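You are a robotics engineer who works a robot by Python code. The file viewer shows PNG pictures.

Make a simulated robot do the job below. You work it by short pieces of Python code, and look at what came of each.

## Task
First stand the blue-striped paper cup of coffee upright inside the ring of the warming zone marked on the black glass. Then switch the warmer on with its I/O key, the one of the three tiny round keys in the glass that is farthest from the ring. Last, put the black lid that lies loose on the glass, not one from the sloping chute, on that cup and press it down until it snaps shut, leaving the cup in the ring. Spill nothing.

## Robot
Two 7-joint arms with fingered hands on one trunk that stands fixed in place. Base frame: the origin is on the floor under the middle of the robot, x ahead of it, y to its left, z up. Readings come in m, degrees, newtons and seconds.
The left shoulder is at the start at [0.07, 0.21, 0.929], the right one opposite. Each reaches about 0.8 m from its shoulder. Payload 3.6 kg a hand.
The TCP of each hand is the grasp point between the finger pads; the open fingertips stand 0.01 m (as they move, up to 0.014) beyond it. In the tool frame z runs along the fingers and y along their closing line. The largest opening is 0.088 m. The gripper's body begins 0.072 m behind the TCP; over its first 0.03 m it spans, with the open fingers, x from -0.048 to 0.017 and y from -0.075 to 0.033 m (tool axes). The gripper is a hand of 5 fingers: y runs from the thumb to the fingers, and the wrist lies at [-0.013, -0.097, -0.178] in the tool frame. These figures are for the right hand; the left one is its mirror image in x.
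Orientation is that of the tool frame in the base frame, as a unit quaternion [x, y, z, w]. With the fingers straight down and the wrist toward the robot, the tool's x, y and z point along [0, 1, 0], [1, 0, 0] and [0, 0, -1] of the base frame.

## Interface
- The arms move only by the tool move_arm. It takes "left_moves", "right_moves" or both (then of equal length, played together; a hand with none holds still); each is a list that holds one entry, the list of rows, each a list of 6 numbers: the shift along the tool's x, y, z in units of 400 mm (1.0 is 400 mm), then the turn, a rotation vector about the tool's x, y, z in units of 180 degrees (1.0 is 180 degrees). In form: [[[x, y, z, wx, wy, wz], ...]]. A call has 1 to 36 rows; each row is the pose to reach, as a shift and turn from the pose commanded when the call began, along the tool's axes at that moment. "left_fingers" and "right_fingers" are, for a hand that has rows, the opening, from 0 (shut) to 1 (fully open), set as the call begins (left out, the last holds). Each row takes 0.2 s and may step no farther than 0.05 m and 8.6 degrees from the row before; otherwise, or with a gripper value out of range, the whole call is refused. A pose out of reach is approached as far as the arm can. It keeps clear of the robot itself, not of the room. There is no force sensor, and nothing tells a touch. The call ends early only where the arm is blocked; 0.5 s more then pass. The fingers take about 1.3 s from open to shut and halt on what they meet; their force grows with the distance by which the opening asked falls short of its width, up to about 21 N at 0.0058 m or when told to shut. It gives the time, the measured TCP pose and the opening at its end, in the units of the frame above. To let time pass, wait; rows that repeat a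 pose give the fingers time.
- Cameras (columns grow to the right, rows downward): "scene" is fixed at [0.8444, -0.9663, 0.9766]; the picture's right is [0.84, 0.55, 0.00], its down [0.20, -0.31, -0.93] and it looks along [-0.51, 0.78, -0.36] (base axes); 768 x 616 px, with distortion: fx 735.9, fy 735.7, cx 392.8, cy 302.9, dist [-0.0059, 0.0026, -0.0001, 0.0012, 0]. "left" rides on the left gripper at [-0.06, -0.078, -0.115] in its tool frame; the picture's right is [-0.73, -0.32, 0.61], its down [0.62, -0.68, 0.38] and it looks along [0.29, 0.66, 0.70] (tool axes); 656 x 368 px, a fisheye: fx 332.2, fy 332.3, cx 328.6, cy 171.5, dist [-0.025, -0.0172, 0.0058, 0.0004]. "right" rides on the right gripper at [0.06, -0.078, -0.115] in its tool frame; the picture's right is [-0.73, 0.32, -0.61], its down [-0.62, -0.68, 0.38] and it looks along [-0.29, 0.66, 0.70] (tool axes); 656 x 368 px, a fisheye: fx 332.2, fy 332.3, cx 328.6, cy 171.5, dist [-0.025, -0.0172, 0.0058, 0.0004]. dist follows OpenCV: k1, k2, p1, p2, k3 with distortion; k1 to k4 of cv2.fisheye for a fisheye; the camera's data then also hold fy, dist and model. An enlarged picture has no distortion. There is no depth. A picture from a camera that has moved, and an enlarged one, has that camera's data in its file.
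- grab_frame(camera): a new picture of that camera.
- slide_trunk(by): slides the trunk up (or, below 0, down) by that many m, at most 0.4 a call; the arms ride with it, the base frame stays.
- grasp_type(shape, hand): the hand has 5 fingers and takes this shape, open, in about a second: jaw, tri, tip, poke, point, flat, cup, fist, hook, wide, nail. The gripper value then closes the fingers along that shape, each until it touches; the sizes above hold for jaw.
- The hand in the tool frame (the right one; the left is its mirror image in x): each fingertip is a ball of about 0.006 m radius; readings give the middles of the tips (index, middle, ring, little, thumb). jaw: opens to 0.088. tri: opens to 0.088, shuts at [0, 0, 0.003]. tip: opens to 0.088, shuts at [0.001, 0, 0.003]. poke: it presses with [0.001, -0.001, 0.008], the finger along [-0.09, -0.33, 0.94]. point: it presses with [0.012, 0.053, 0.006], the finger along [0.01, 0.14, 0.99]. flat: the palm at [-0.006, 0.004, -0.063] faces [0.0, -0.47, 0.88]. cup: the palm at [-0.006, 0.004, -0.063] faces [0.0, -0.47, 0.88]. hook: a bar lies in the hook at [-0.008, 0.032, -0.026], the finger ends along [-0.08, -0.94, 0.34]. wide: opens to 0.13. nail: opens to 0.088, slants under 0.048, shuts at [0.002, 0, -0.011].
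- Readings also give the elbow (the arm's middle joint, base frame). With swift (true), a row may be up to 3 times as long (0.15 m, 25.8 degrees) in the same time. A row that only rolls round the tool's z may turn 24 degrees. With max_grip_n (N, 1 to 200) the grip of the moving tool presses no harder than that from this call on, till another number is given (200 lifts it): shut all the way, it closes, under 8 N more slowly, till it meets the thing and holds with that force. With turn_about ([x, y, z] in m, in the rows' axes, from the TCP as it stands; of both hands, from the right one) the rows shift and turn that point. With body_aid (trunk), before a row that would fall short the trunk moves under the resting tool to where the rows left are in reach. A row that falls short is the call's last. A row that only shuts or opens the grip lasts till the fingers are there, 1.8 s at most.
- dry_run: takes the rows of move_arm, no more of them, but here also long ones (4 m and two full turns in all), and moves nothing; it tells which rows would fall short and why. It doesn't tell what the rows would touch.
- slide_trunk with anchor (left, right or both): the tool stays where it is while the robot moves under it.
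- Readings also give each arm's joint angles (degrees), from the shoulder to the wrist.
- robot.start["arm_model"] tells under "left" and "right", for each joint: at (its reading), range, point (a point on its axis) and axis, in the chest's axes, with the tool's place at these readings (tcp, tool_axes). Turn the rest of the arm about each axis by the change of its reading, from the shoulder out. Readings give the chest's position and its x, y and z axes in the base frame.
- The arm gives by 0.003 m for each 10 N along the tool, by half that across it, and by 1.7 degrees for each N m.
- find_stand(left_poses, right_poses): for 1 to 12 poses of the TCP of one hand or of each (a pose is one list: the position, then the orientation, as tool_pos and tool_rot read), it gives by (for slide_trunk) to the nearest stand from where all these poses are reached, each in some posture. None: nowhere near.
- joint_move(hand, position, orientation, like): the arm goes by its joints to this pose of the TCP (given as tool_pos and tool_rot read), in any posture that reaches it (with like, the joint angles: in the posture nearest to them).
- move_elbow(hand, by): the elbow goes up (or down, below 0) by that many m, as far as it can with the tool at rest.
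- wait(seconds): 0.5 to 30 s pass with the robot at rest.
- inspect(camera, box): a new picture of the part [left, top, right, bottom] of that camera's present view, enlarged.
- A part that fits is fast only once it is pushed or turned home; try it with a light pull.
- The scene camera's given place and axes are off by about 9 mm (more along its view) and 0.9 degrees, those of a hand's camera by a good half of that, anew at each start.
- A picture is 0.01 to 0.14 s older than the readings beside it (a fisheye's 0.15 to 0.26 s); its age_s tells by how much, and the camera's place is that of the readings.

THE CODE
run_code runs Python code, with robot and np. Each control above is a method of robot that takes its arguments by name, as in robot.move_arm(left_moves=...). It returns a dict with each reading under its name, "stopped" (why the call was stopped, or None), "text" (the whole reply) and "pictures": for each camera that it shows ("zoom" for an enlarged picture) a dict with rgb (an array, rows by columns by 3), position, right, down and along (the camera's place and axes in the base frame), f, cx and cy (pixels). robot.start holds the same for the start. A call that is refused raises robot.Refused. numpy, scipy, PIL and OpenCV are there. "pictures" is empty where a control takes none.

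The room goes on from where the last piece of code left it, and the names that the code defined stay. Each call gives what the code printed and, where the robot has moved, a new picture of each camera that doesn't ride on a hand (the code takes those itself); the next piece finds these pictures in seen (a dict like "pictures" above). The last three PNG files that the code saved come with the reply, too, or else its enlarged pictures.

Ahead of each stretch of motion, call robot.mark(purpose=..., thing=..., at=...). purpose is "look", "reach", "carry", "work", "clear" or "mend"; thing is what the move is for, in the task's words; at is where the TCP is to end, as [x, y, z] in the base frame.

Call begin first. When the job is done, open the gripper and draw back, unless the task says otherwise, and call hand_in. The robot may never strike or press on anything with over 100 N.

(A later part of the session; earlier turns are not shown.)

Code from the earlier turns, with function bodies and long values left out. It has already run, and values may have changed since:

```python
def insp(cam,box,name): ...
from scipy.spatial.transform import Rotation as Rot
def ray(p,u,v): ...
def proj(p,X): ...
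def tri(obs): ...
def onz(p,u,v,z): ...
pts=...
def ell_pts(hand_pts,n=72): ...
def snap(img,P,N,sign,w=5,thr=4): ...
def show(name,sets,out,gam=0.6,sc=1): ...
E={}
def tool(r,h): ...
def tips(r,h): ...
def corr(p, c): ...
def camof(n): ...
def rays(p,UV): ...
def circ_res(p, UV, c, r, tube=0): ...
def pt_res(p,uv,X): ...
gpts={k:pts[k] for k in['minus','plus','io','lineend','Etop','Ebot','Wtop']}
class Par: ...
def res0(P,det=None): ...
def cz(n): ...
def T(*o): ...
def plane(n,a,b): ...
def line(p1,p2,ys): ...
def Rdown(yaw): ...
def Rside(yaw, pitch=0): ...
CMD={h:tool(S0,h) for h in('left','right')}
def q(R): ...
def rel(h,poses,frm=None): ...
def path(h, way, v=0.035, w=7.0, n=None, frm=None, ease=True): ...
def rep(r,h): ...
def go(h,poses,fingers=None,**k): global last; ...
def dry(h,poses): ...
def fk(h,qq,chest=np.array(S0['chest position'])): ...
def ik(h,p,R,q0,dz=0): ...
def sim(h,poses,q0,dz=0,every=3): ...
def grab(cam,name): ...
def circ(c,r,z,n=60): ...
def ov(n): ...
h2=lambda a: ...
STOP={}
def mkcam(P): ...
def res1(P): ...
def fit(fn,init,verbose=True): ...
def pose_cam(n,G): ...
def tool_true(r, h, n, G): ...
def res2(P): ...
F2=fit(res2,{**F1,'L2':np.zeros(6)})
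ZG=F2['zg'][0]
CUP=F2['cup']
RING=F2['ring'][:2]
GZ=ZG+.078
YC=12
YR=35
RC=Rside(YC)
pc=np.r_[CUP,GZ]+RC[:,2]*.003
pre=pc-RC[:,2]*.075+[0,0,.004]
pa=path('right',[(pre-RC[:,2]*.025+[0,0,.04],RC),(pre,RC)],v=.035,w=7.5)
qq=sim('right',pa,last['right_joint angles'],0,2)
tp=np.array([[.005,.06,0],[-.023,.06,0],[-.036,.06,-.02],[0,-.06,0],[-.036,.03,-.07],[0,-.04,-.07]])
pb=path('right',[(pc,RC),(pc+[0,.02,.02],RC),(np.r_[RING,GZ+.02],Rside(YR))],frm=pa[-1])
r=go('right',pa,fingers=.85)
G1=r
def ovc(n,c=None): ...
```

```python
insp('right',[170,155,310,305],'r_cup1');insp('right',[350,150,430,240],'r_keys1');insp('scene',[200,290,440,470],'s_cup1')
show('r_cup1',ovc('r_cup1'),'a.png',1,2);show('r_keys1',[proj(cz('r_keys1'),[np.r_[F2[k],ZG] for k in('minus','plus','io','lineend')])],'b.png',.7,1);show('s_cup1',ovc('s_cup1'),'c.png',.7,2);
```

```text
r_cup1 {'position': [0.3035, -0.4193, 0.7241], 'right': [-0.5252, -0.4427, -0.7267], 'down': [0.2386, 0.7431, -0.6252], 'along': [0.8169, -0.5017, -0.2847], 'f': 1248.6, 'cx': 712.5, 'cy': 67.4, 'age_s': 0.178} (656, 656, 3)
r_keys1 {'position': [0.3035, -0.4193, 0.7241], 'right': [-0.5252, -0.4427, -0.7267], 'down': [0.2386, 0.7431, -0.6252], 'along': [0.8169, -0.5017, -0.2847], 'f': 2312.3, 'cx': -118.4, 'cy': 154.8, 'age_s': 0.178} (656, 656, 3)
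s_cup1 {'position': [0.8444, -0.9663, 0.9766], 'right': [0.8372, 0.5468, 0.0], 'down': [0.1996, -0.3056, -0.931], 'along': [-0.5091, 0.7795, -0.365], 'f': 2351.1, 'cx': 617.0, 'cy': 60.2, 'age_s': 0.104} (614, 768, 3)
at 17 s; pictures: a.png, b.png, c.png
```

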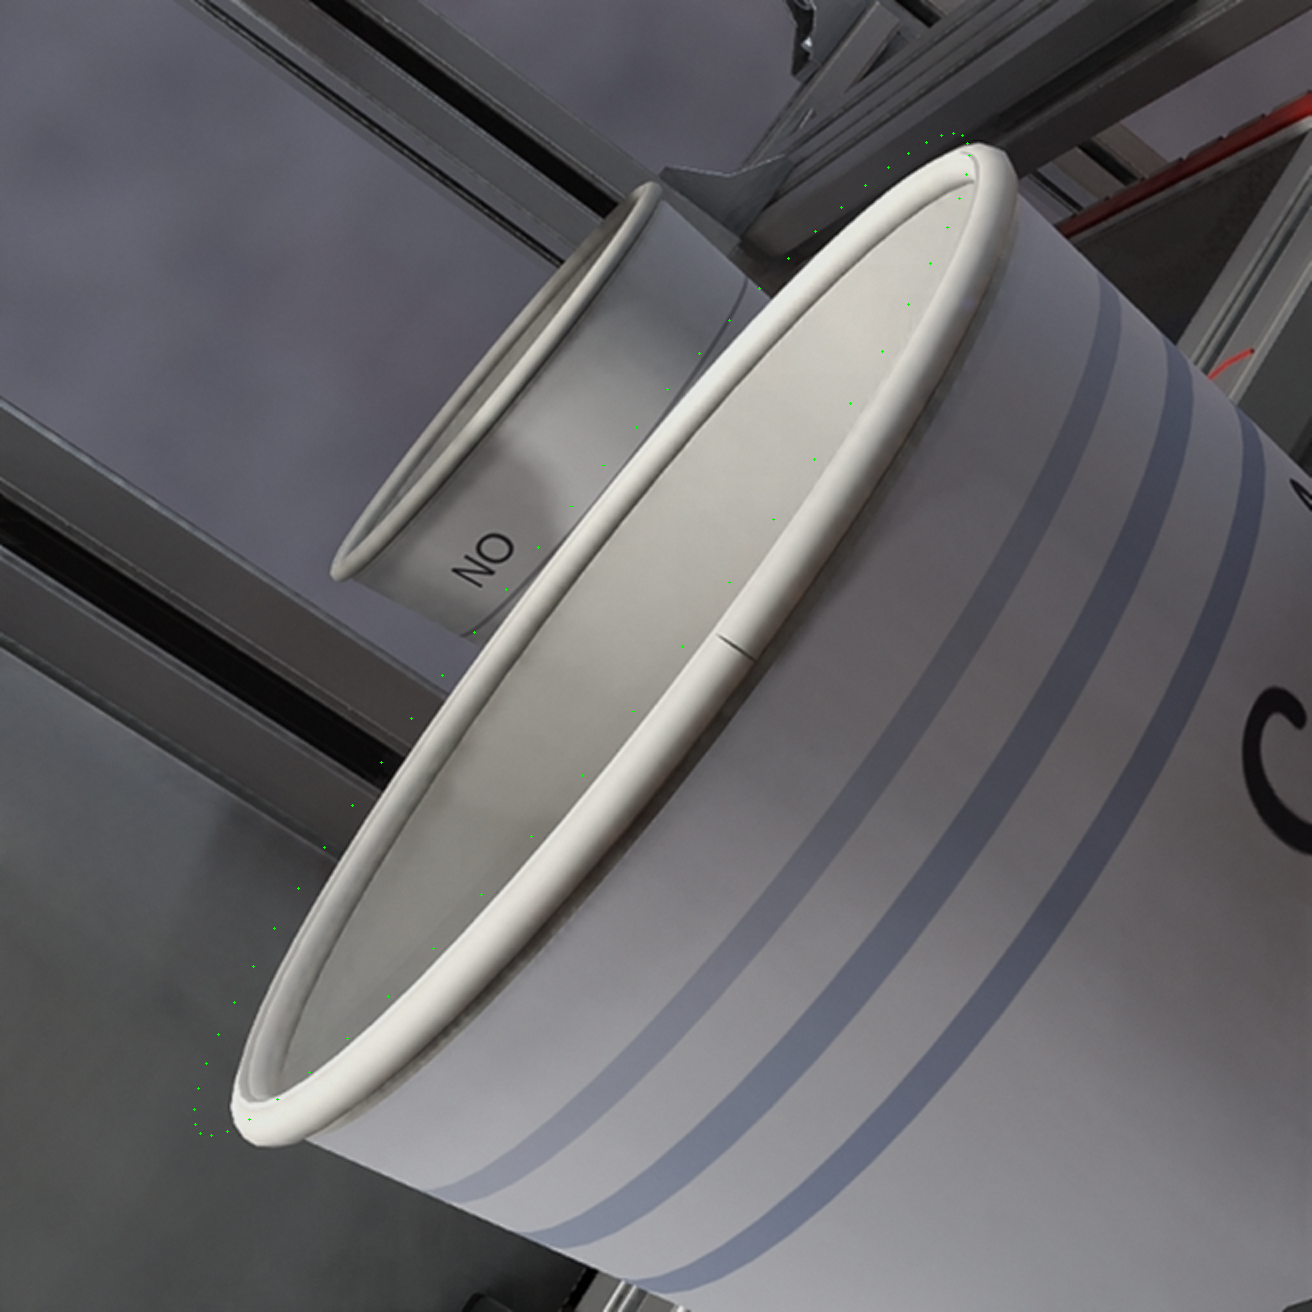

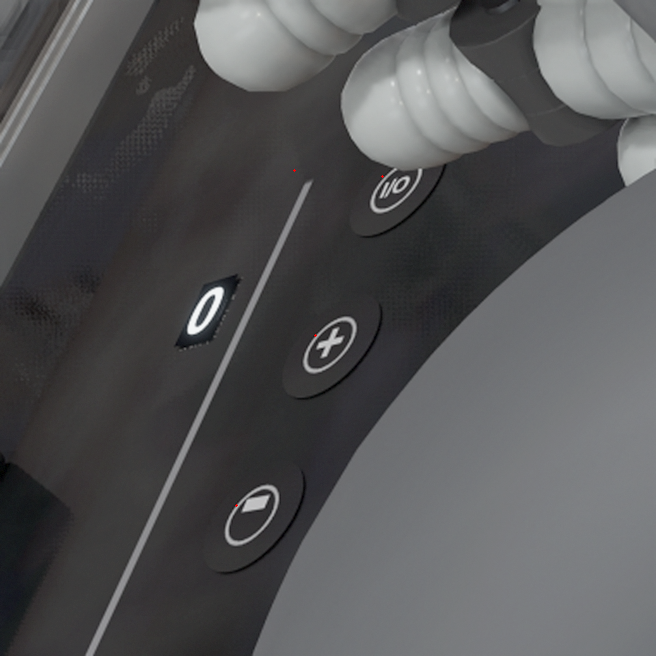

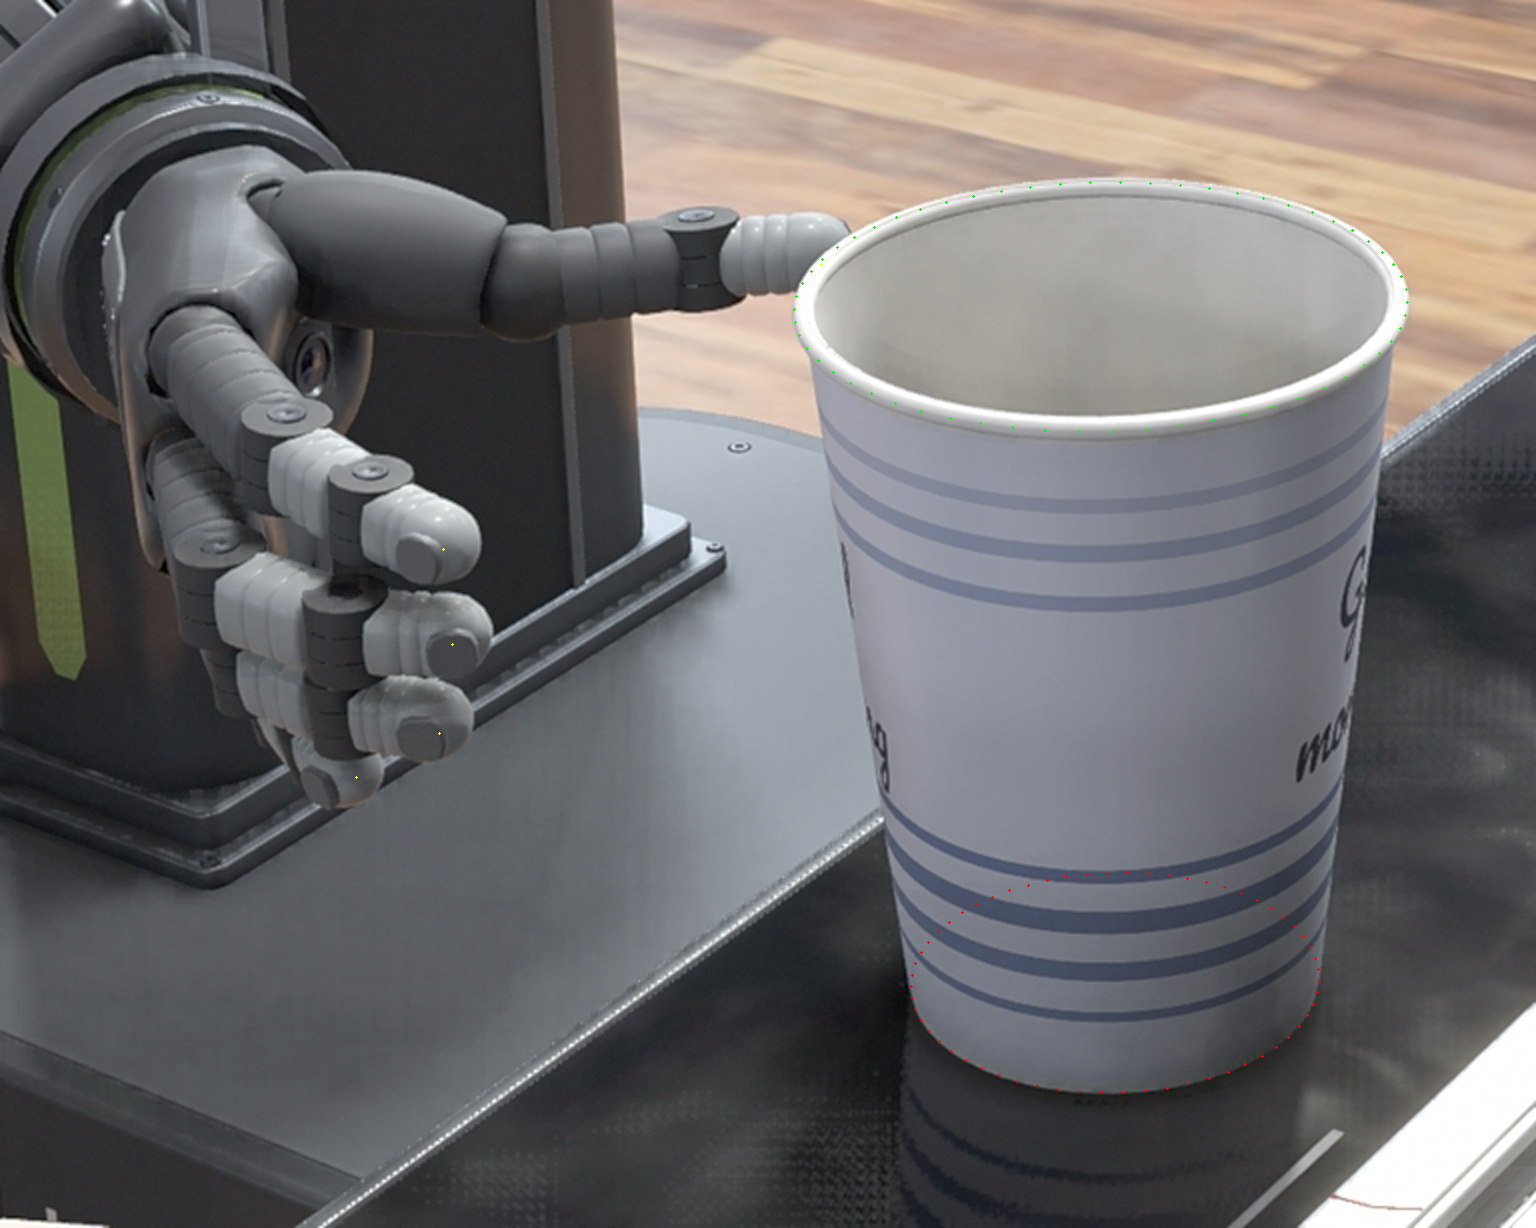

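```python
E['rim_r1']=h2([(231,1105),(270,985),(340,860),(450,698),(570,540),(700,378),(820,248),(920,168),(975,143),(1017,190),(995,290),(900,450),(760,655),(620,830),(480,990),(360,1102),(270,1146)])
STOP['r_cup1']=STOP['r_keys1']=STOP['r_g1']='R1'
for k,uv in dict(minus=(251,513),plus=(329,344),io=(395,187),lineend=(308,182)).items(): gpts[k]=pts[k]+[('r_keys1',*uv)]
def res3(P):
    R=res2(P);cam=mkcam(P);zg=P['zg'][0]
    R['rim_r1']=circ_res(cam('r_cup1'),E['rim_r1'],np.r_[P['cup'],zg+P['rim'][1]],P['rim'][0]-.0015,.0015)/.0005
    p,M=tool_true(G1,'right','r_cup1',P);Tp=p+np.array(G1['right_fingertips'])@M.T
    R['tg1']=np.concatenate([pt_res(cam('s_cup1'),h2(uv),Tp[i]+M[:,2]*-P['tb'][0]) for i,uv in enumerate([(438,541),(449,633),(432,718),(345,770),(812,254)])])/.001
    return R
F3=fit(res3,{**F2,'R1':np.zeros(6)})
p,M=tool_true(G1,'right','r_cup1',F3);print(p,CMD['right'][0],tool(G1,'right')[0],np.degrees(Rot.from_matrix(M@RC.T).as_rotvec()))
CC={k:F3[k].copy() for k in('scene','right','left')};ZG=F3['zg'][0];CUP=F3['cup'];RING=F3['ring'][:2]
```

```text
scene [ 0.0031  0.0109 -0.0016 -0.0043  0.0108  0.0137] [0.0023 0.0018 0.0026 0.002  0.0028 0.0022]
right [-0.0031  0.0027 -0.0019 -0.0005 -0.0014  0.0068] [0.0008 0.001  0.0013 0.003  0.0029 0.0036]
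left [ 0.0025 -0.0021 -0.0024  0.0002  0.0001  0.0016] [0.001  0.0009 0.0011 0.0035 0.0037 0.0034]
zg [0.5811] [0.0011]
ring [ 0.5194 -0.1676  0.0688] [0.0009 0.001  0.0002]
cup [ 0.5014 -0.458 ] [0.0008 0.0008]
rim [0.044  0.1131] [0.0002 0.0004]
rb [0.0312] [0.0003]
lid [ 0.5191 -0.2074] [0.0008 0.0009]
lidr [0.047  0.0401 0.0188] [0.0003 0.0002 0.0004]
tb [0.0001] [0.001]
minus [ 0.5292 -0.5482] [0.0011 0.001 ]
plus [ 0.5283 -0.5751] [0.0012 0.0011]
io [ 0.5289 -0.603 ] [0.0012 0.0012]
lineend [ 0.5512 -0.611 ] [0.0012 0.0012]
Etop [ 0.4714 -0.085 ] [0.001  0.0013]
Ebot [ 0.4712 -0.0771] [0.001  0.0013]
Wtop [ 0.5688 -0.085 ] [0.0012 0.0013]
corner [0.4458 0.0988] [0.002  0.0028]
pin [ 0.519  -0.2373  0.5969] [0.0009 0.0009 0.0013]
sip [ 0.5192 -0.1706  0.6006] [0.0009 0.001  0.0011]
L0 [ 0.      0.0012 -0.0003 -0.0003  0.0002  0.0024] [0.001  0.0014 0.0009 0.0029 0.0029 0.0035]
R0 [-0.0005  0.0004  0.0008 -0.0004 -0.0004  0.0024] [0.001  0.0009 0.0011 0.0028 0.0027 0.0035]
L1 [-0.     -0.0007  0.0004  0.001  -0.0009 -0.0014] [0.0008 0.001  0.0007 0.003  0.003  0.0031]
L2 [-0.0003 -0.0018 -0.0002  0.0003 -0.0005 -0.0008] [0.0008 0.0011 0.0007 0.0032 0.0031 0.003 ]
R1 [-0.0003 -0.0008 -0.0009  0.0007 -0.0011 -0.0007] [0.0011 0.0009 0.0011 0.003  0.003  0.0031]
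{'prior': (0.64, 2.2), 'stops': (0.28, 1.5), 'minus': (0.2, 0.6), 'plus': (0.06, 0.2), 'io': (0.14, 0.2), 'lineend': (0.35, 0.4), 'Etop': (0.35, 2.7), 'Ebot': (0.97, 1.7), 'Wtop': (0.41, 0.9), 'corner': (0.12, 0.1), 'pin': (0.27, 0.9), 'sip': (0.2, 1.0), 'tips': (0.42, 1.1), 'ring_r': (0.27, 3.5), 'ring_l': (0.23, 2.5), 'ring_s': (0.11, 0.6), 'ring_l1': (0.4, 0.7), 'ring_lh': (0.78, 1.7), 'rim_s': (0.13, 0.9), 'rim_r': (0.09, 1.5), 'base_s': (0.49, 0.7), 'base_r': (0.07, 0.5), 'base_lh': (0.85, 1.3), 'lbs': (0.32, 0.9), 'lts': (0.48, 0.9), 'lbl': (0.64, 1.7), 'ltl': (0.31, 0.9), 'lbr': (0.67, 2.5), 'ltr': (0.28, 1.1), 'lbl1': (0.18, 0.8), 'ltl1': (0.6, 1.0), 'lbl2': (0.38, 0.7), 'ltl2': (0.27, 1.2), 'ring_l2': (0.33, 1.1), 'tl_lid2': (0.69, 1.8), 'tl_lid1': (0.58, 2.1), 'rim_r1': (0.27, 1.1), 'tg1': (0.4, 0.8)}
[ 0.4315 -0.4716  0.6661] [ 0.4311 -0.4731  0.6638] [ 0.4322 -0.4716  0.665 ] [-0.3813 -0.1571 -0.1312]
at 17 s; pictures: none, as the robot has not moved
```

```python
GZ=ZG+.078
pc=np.r_[CUP,GZ]+RC[:,2]*.001+[-.0004,-.001,-.001]
robot.mark(purpose='reach',thing='blue-striped paper cup of coffee',at=pc.tolist())
r=go('right',path('right',[(pc,RC)],v=.025),fingers=.76)
p,M=tool(r,'right');rel_c=M.T@(np.r_[CUP,GZ]-p);print('cup axis in tool',rel_c,r['right_fingertips'])
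if abs(rel_c[1])<.004 and abs(rel_c[2])<.005:
    r=go('right',[CMD['right']],fingers=.52,max_grip_n=8);print(r['right_fingertips'])
G2=r
insp('scene',[260,290,460,470],'s_cup2');show('s_cup2',ovc('s_cup2'),'a.png',.7,2)
grab('right','r_g2');show('r_g2',ovc('r_g2'),'b.png',.7,2);
```

```text
right t 18.6 stopped None pos [ 0.5015 -0.4597  0.6599] err [-0.0004 -0.0009  0.0018] rot err [-0.3  -0.28 -0.15] w 0.0975 q [-6.5, 3.3, 33.3, 103.4, 42.6, -11.5, 54.3] elbow [0.0588, -0.2442, 0.6284] chest [0.0025, -0.0012, 0.9334]
cup axis in tool [-0.0008 -0.0017  0.0002] [[0.0052, 0.0544, -0.0015], [-0.0089, 0.0545, 0.0019], [-0.0228, 0.0557, -0.0029], [-0.0369, 0.0534, -0.021], [0.0, -0.0551, -0.001]]
right t 20.1 stopped None pos [ 0.5018 -0.4597  0.6596] err [-0.0001 -0.0009  0.0015] rot err [-0.15 -0.1  -0.15] w 0.0717 q [-6.4, 3.2, 33.4, 103.4, 42.5, -11.6, 54.3] elbow [0.0588, -0.2442, 0.6284] chest [0.0025, -0.0012, 0.9334]
[[0.0052, 0.0389, 0.0032], [-0.0084, 0.0387, 0.0032], [-0.0238, 0.0379, -0.0002], [-0.0357, 0.0354, -0.0106], [0.0004, -0.0448, 0.0028]]
s_cup2 {'position': [0.8444, -0.9663, 0.9766], 'right': [0.8372, 0.5468, 0.0], 'down': [0.1996, -0.3056, -0.931], 'along': [-0.5091, 0.7795, -0.365], 'f': 2509.0, 'cx': 496.1, 'cy': 43.8, 'age_s': 0.097} (614, 768, 3)
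at 20 s; pictures: scene, s_cup2.png, a.png, b.png
```

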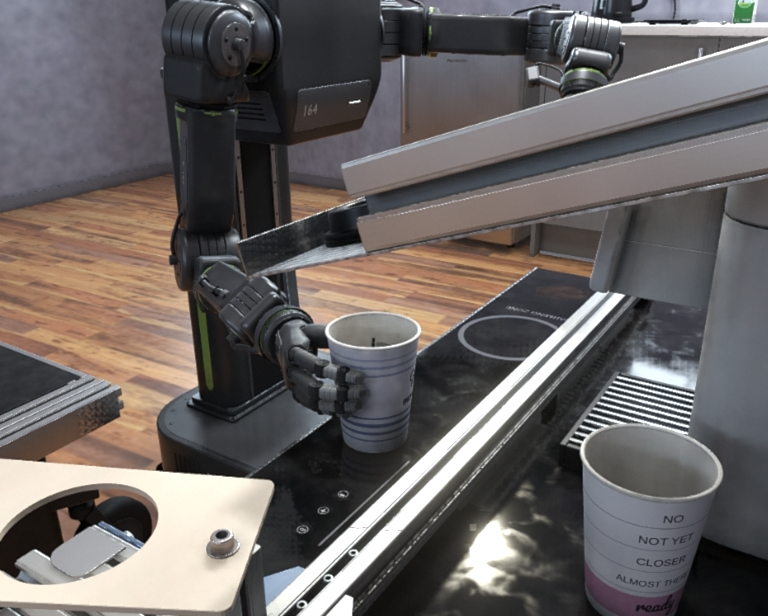

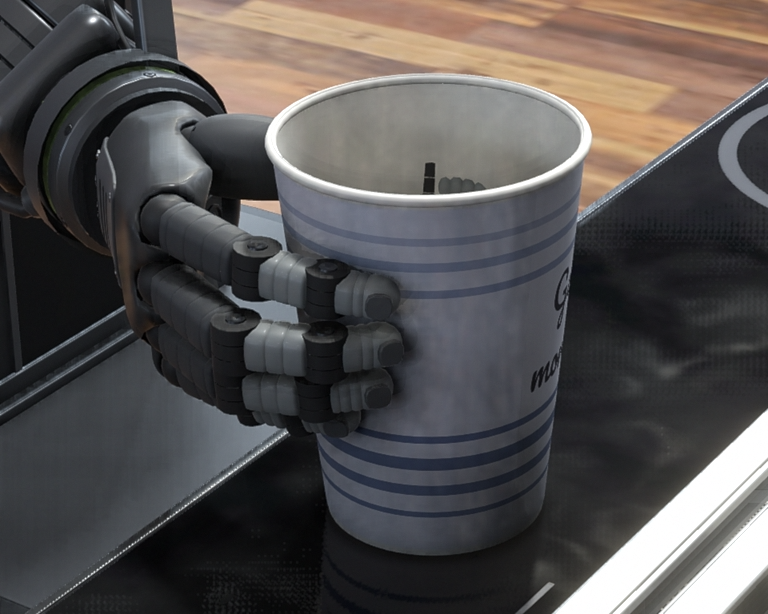

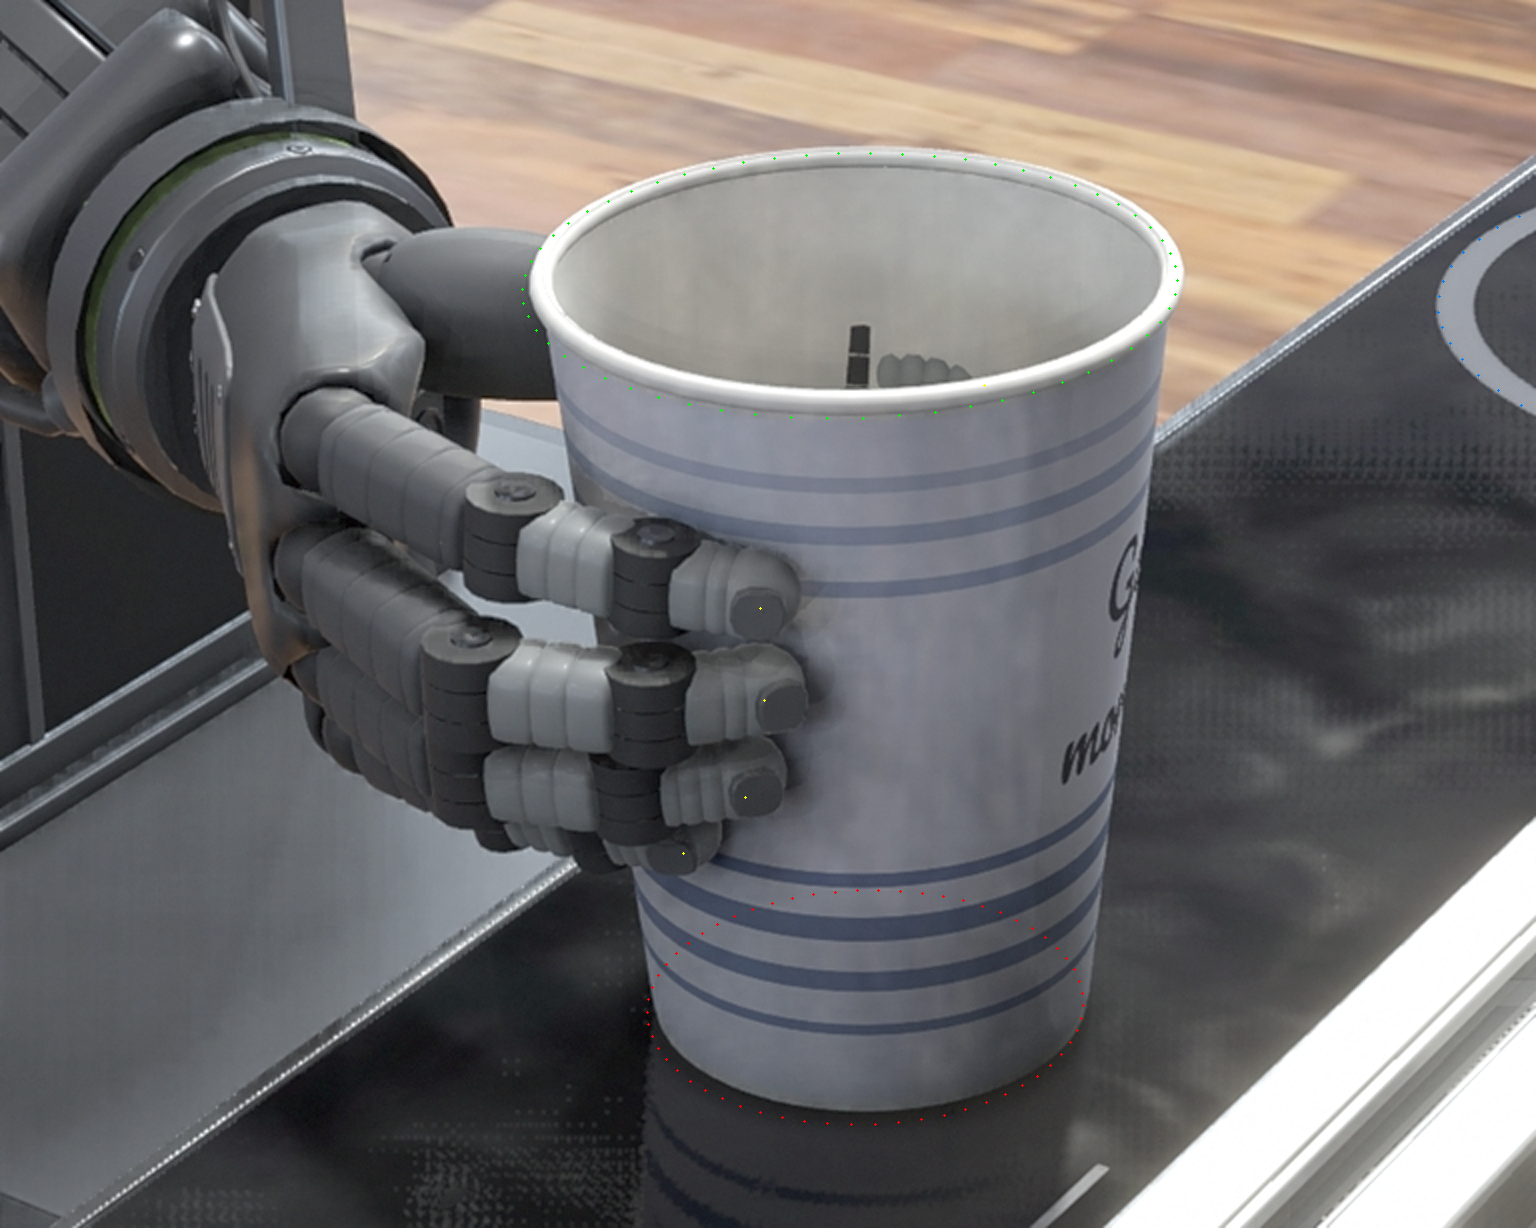

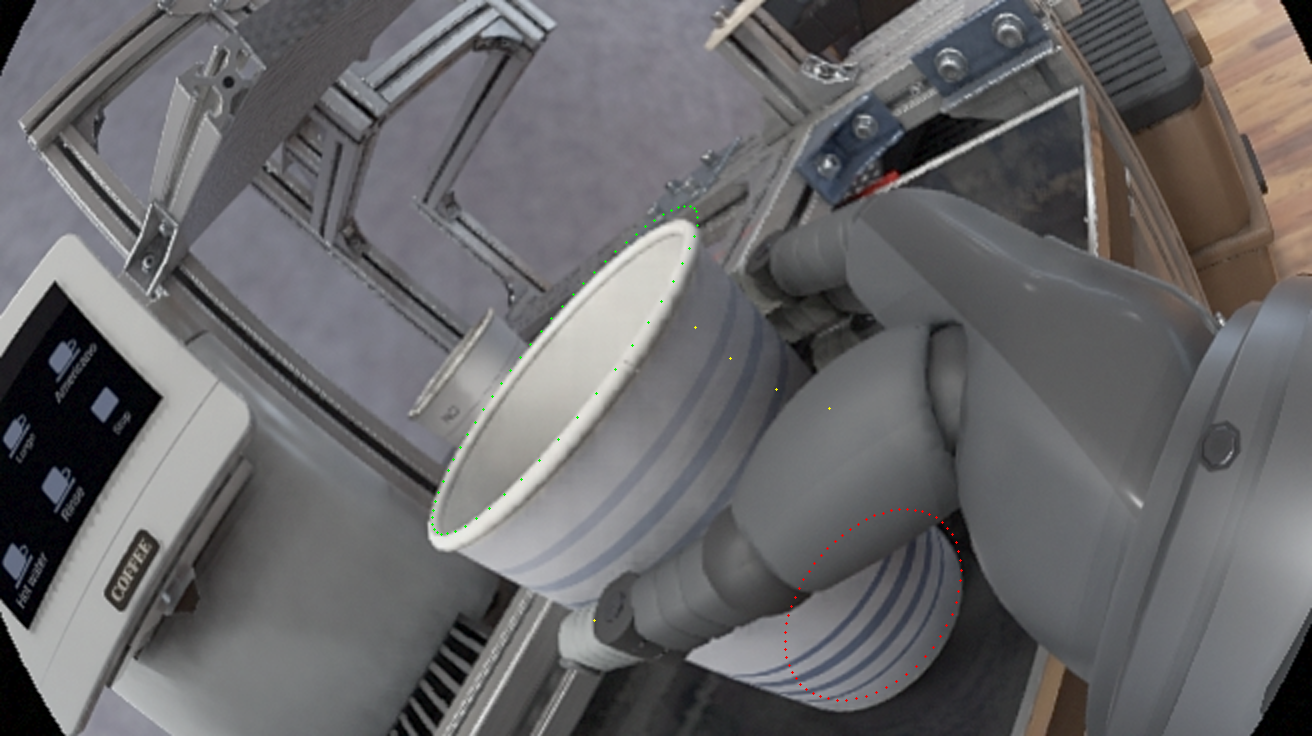

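```python
RR=Rside(YR);p0=CMD['right'][0]
pr=np.r_[RING,p0[2]]-RR@[0,-.0035,0]
pb=path('right',[(p0+[0,.004,.016],RC),(p0+[.002,.05,.024],Rside(15)),(pr+[-.002,-.04,.022],Rside(32)),(pr+[0,0,.010],RR)],v=.022)
print(len(pb))
robot.mark(purpose='carry',thing='blue-striped paper cup of coffee',at=pr.tolist())
r=go('right',pb);G3=r;print(r['right_fingertips'])
insp('scene',[420,200,610,380],'s_cup3');show('s_cup3',ovc('s_cup3',RING),'a.png',.7,2)
grab('right','r_g3');show('r_g3',ovc('r_g3',RING),'b.png',.7,2)
grab('left','l_g3');show('l_g3',ovc('l_g3',RING),'c.png',.7,2);
```

```text
16
right t 23.9 stopped None pos [ 0.5207 -0.1696  0.6689] err [-0.0007  0.0008  0.0008] rot err [-0.08 -0.02  0.15] w 0.0724 q [-13.5, -2.9, -1.2, 114.8, -12.4, -11.2, 99.1] elbow [0.0265, -0.1945, 0.631] chest [0.0026, -0.0008, 0.9333]
[[0.0052, 0.0389, 0.0032], [-0.0087, 0.0382, 0.0041], [-0.0223, 0.0368, 0.0003], [-0.036, 0.0344, -0.01], [0.0006, -0.0441, 0.002]]
s_cup3 {'position': [0.8444, -0.9663, 0.9766], 'right': [0.8372, 0.5468, 0.0], 'down': [0.1996, -0.3056, -0.931], 'along': [-0.5091, 0.7795, -0.365], 'f': 2511.4, 'cx': -32.9, 'cy': 351.2, 'age_s': 0.093} (614, 768, 3)
at 24 s; pictures: scene, a.png, b.png, c.png
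```

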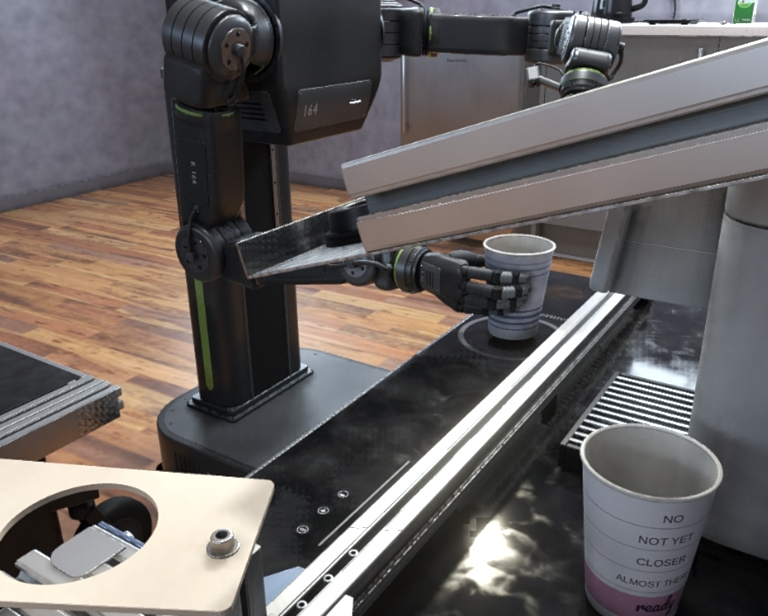

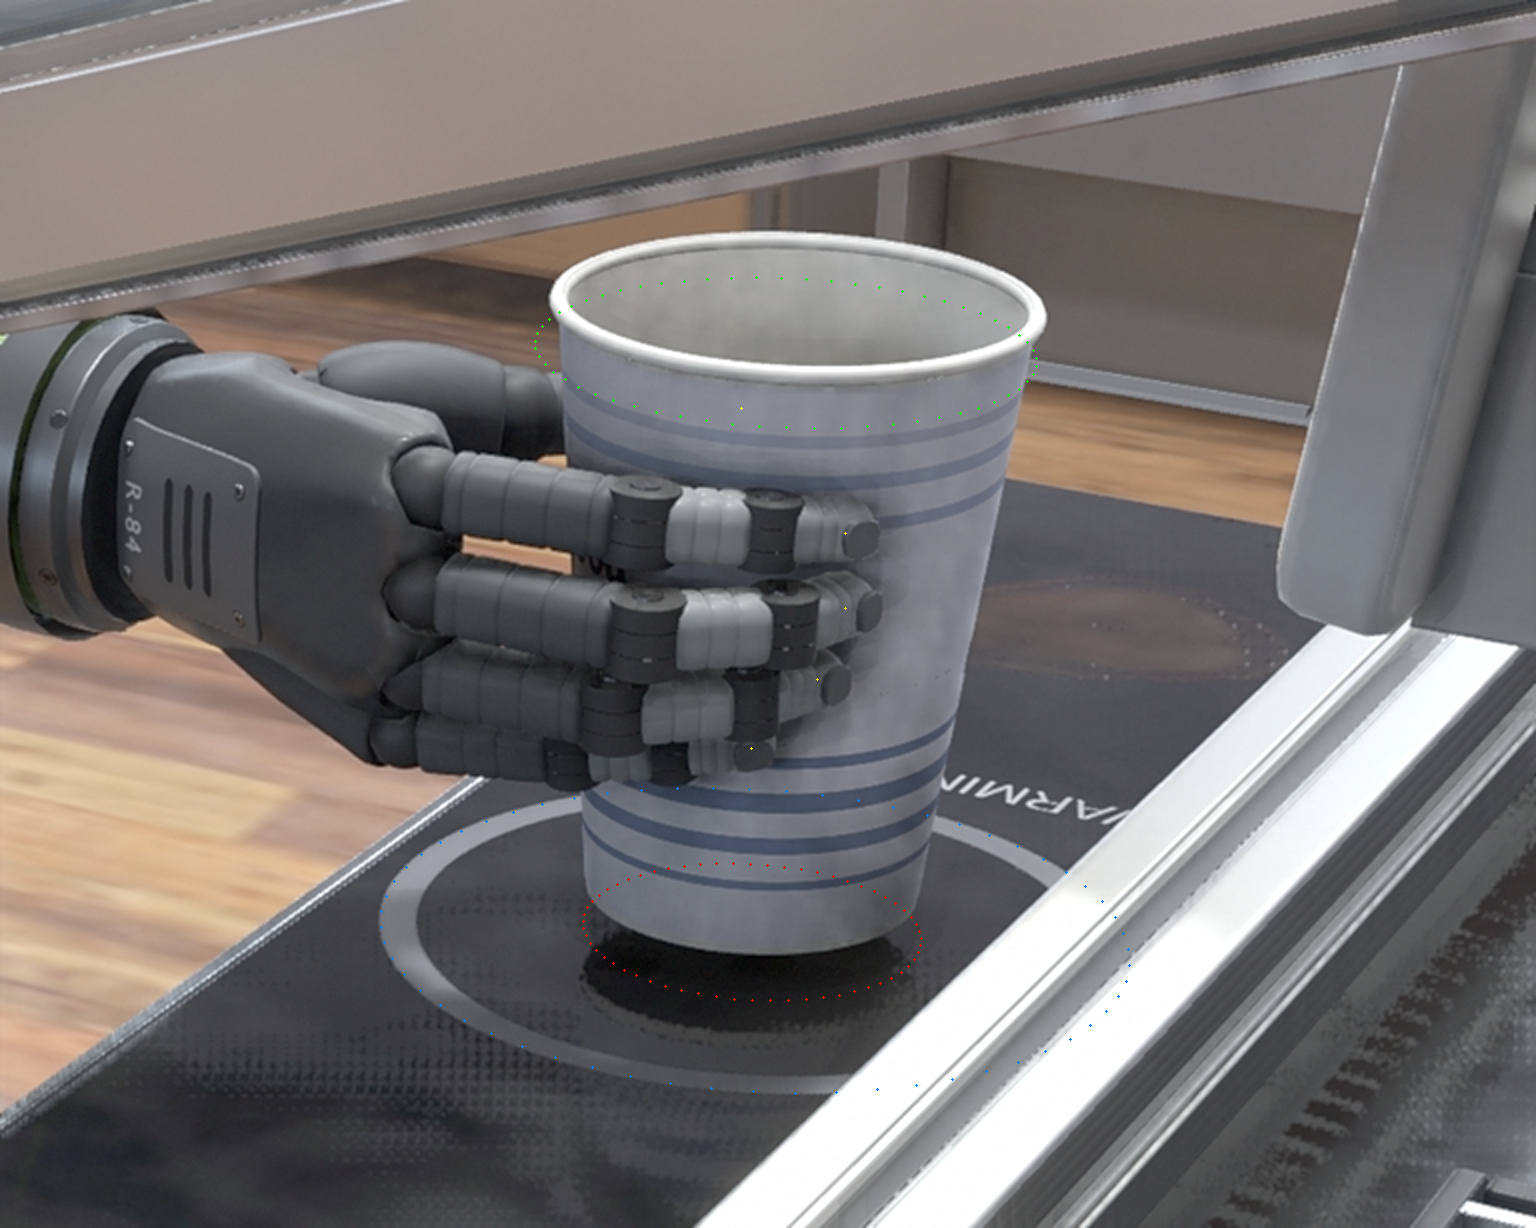

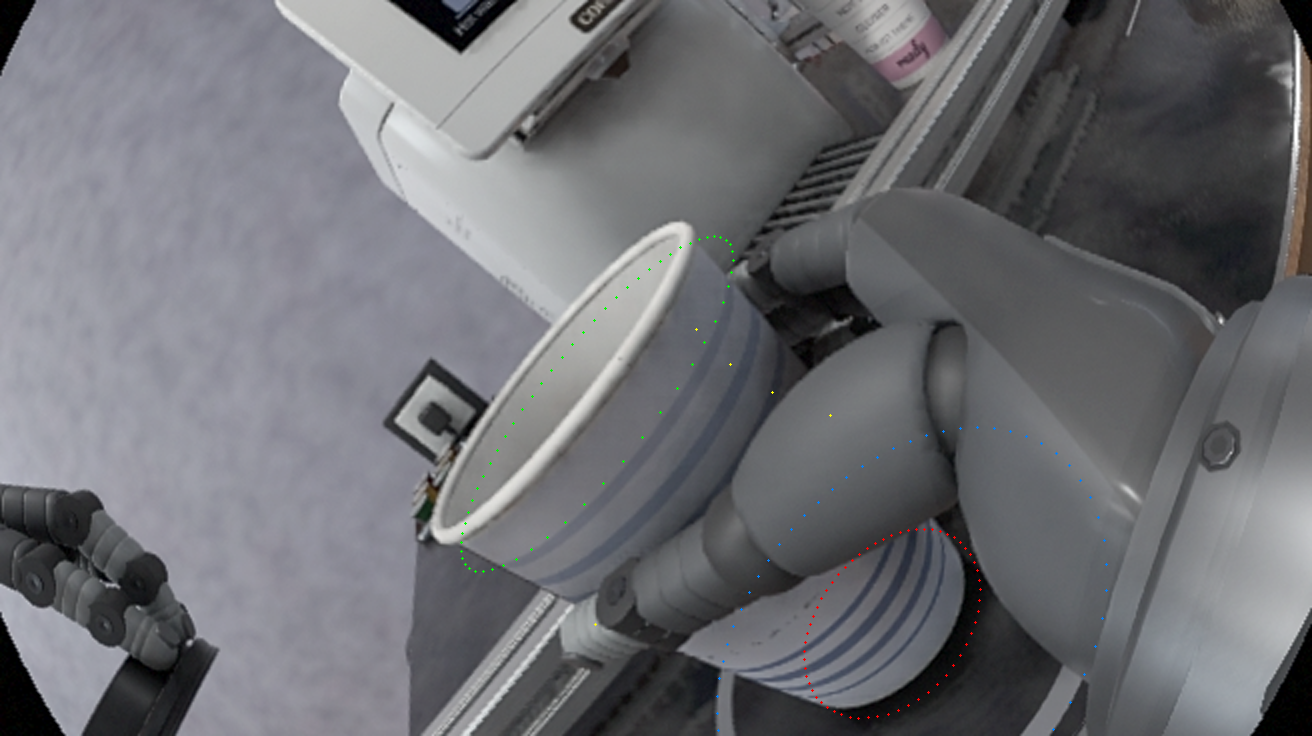

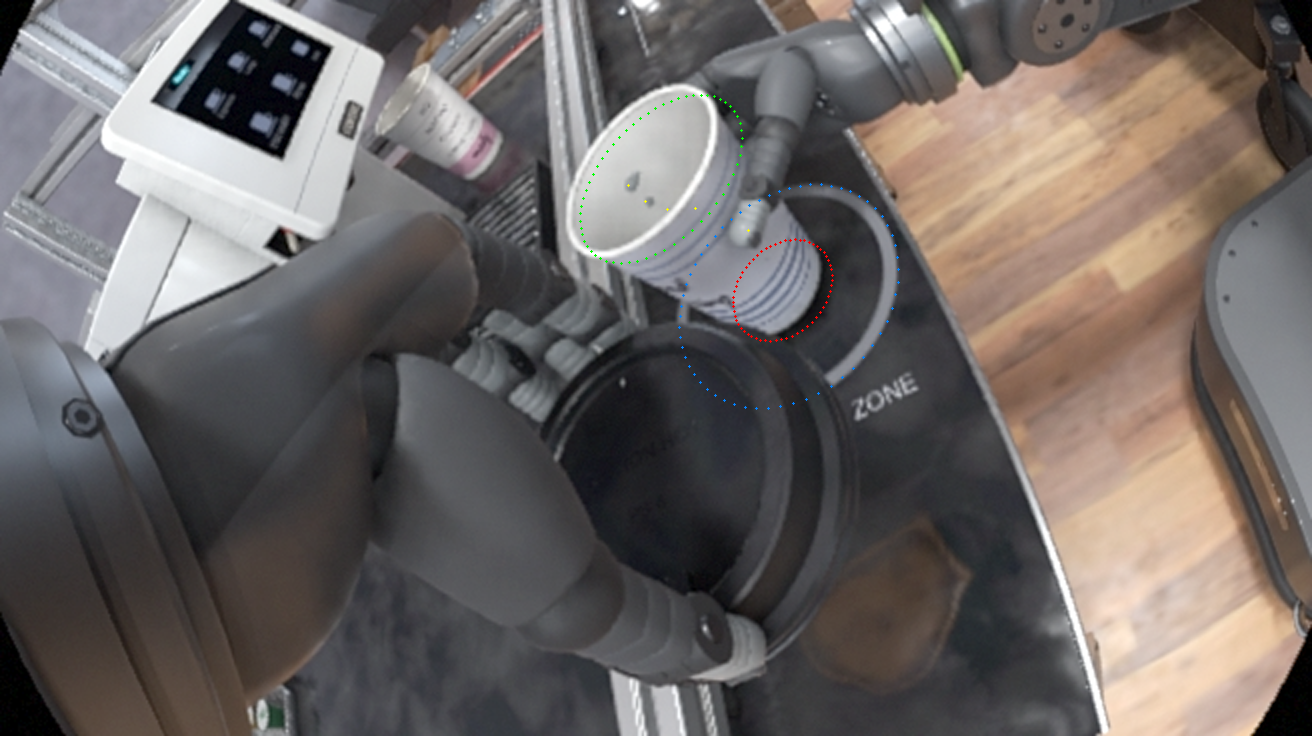

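```python
robot.mark(purpose='carry',thing='blue-striped paper cup of coffee',at=(pr+[0,0,-.001]).tolist())
r=go('right',[(pr+[0,0,z],RR) for z in(.006,.002,0,-.001)]);print(r['right_fingertips'],r['left_fingertips'],r['left_grip_width'])
insp('scene',[420,200,610,380],'s_cup4');show('s_cup4',ovc('s_cup4',RING),'a.png',.7,2)
insp('left',[240,110,470,368],'l_lid6');show('l_lid6',[],'b.png',.5,2);
```

```text
right t 25.3 stopped None pos [ 0.5205 -0.1698  0.6598] err [-0.0009  0.0006  0.0027] rot err [-0.18 -0.23  0.15] w 0.0724 q [-13.6, -1.9, -1.8, 112.8, -19.9, -9.4, 107.2] elbow [0.0262, -0.1979, 0.6314] chest [0.0019, 0.0005, 0.9337]
[[0.0052, 0.0389, 0.0032], [-0.0087, 0.0382, 0.0041], [-0.0223, 0.0368, 0.0003], [-0.036, 0.0344, -0.01], [0.0006, -0.0441, 0.002]] [[-0.0048, 0.0442, 0.003], [0.0089, 0.0456, 0.0029], [0.023, 0.0407, 0.001], [0.0363, 0.0405, -0.0117], [-0.0001, -0.0446, 0.0017]] 0.0744
s_cup4 {'position': [0.8444, -0.9663, 0.9766], 'right': [0.8372, 0.5468, 0.0], 'down': [0.1996, -0.3056, -0.931], 'along': [-0.5091, 0.7795, -0.365], 'f': 2511.4, 'cx': -32.9, 'cy': 351.2, 'age_s': 0.114} (614, 768, 3)
l_lid6 {'position': [0.4393, 0.0548, 0.86], 'right': [-0.7775, 0.1655, -0.6067], 'down': [0.4688, 0.7957, -0.3837], 'along': [0.4192, -0.5828, -0.6962], 'f': 694.3, 'cx': 252.3, 'cy': 139.4, 'age_s': 0.237} (656, 656, 3)
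at 25 s; pictures: scene, a.png, l_lid6.png, b.png
```

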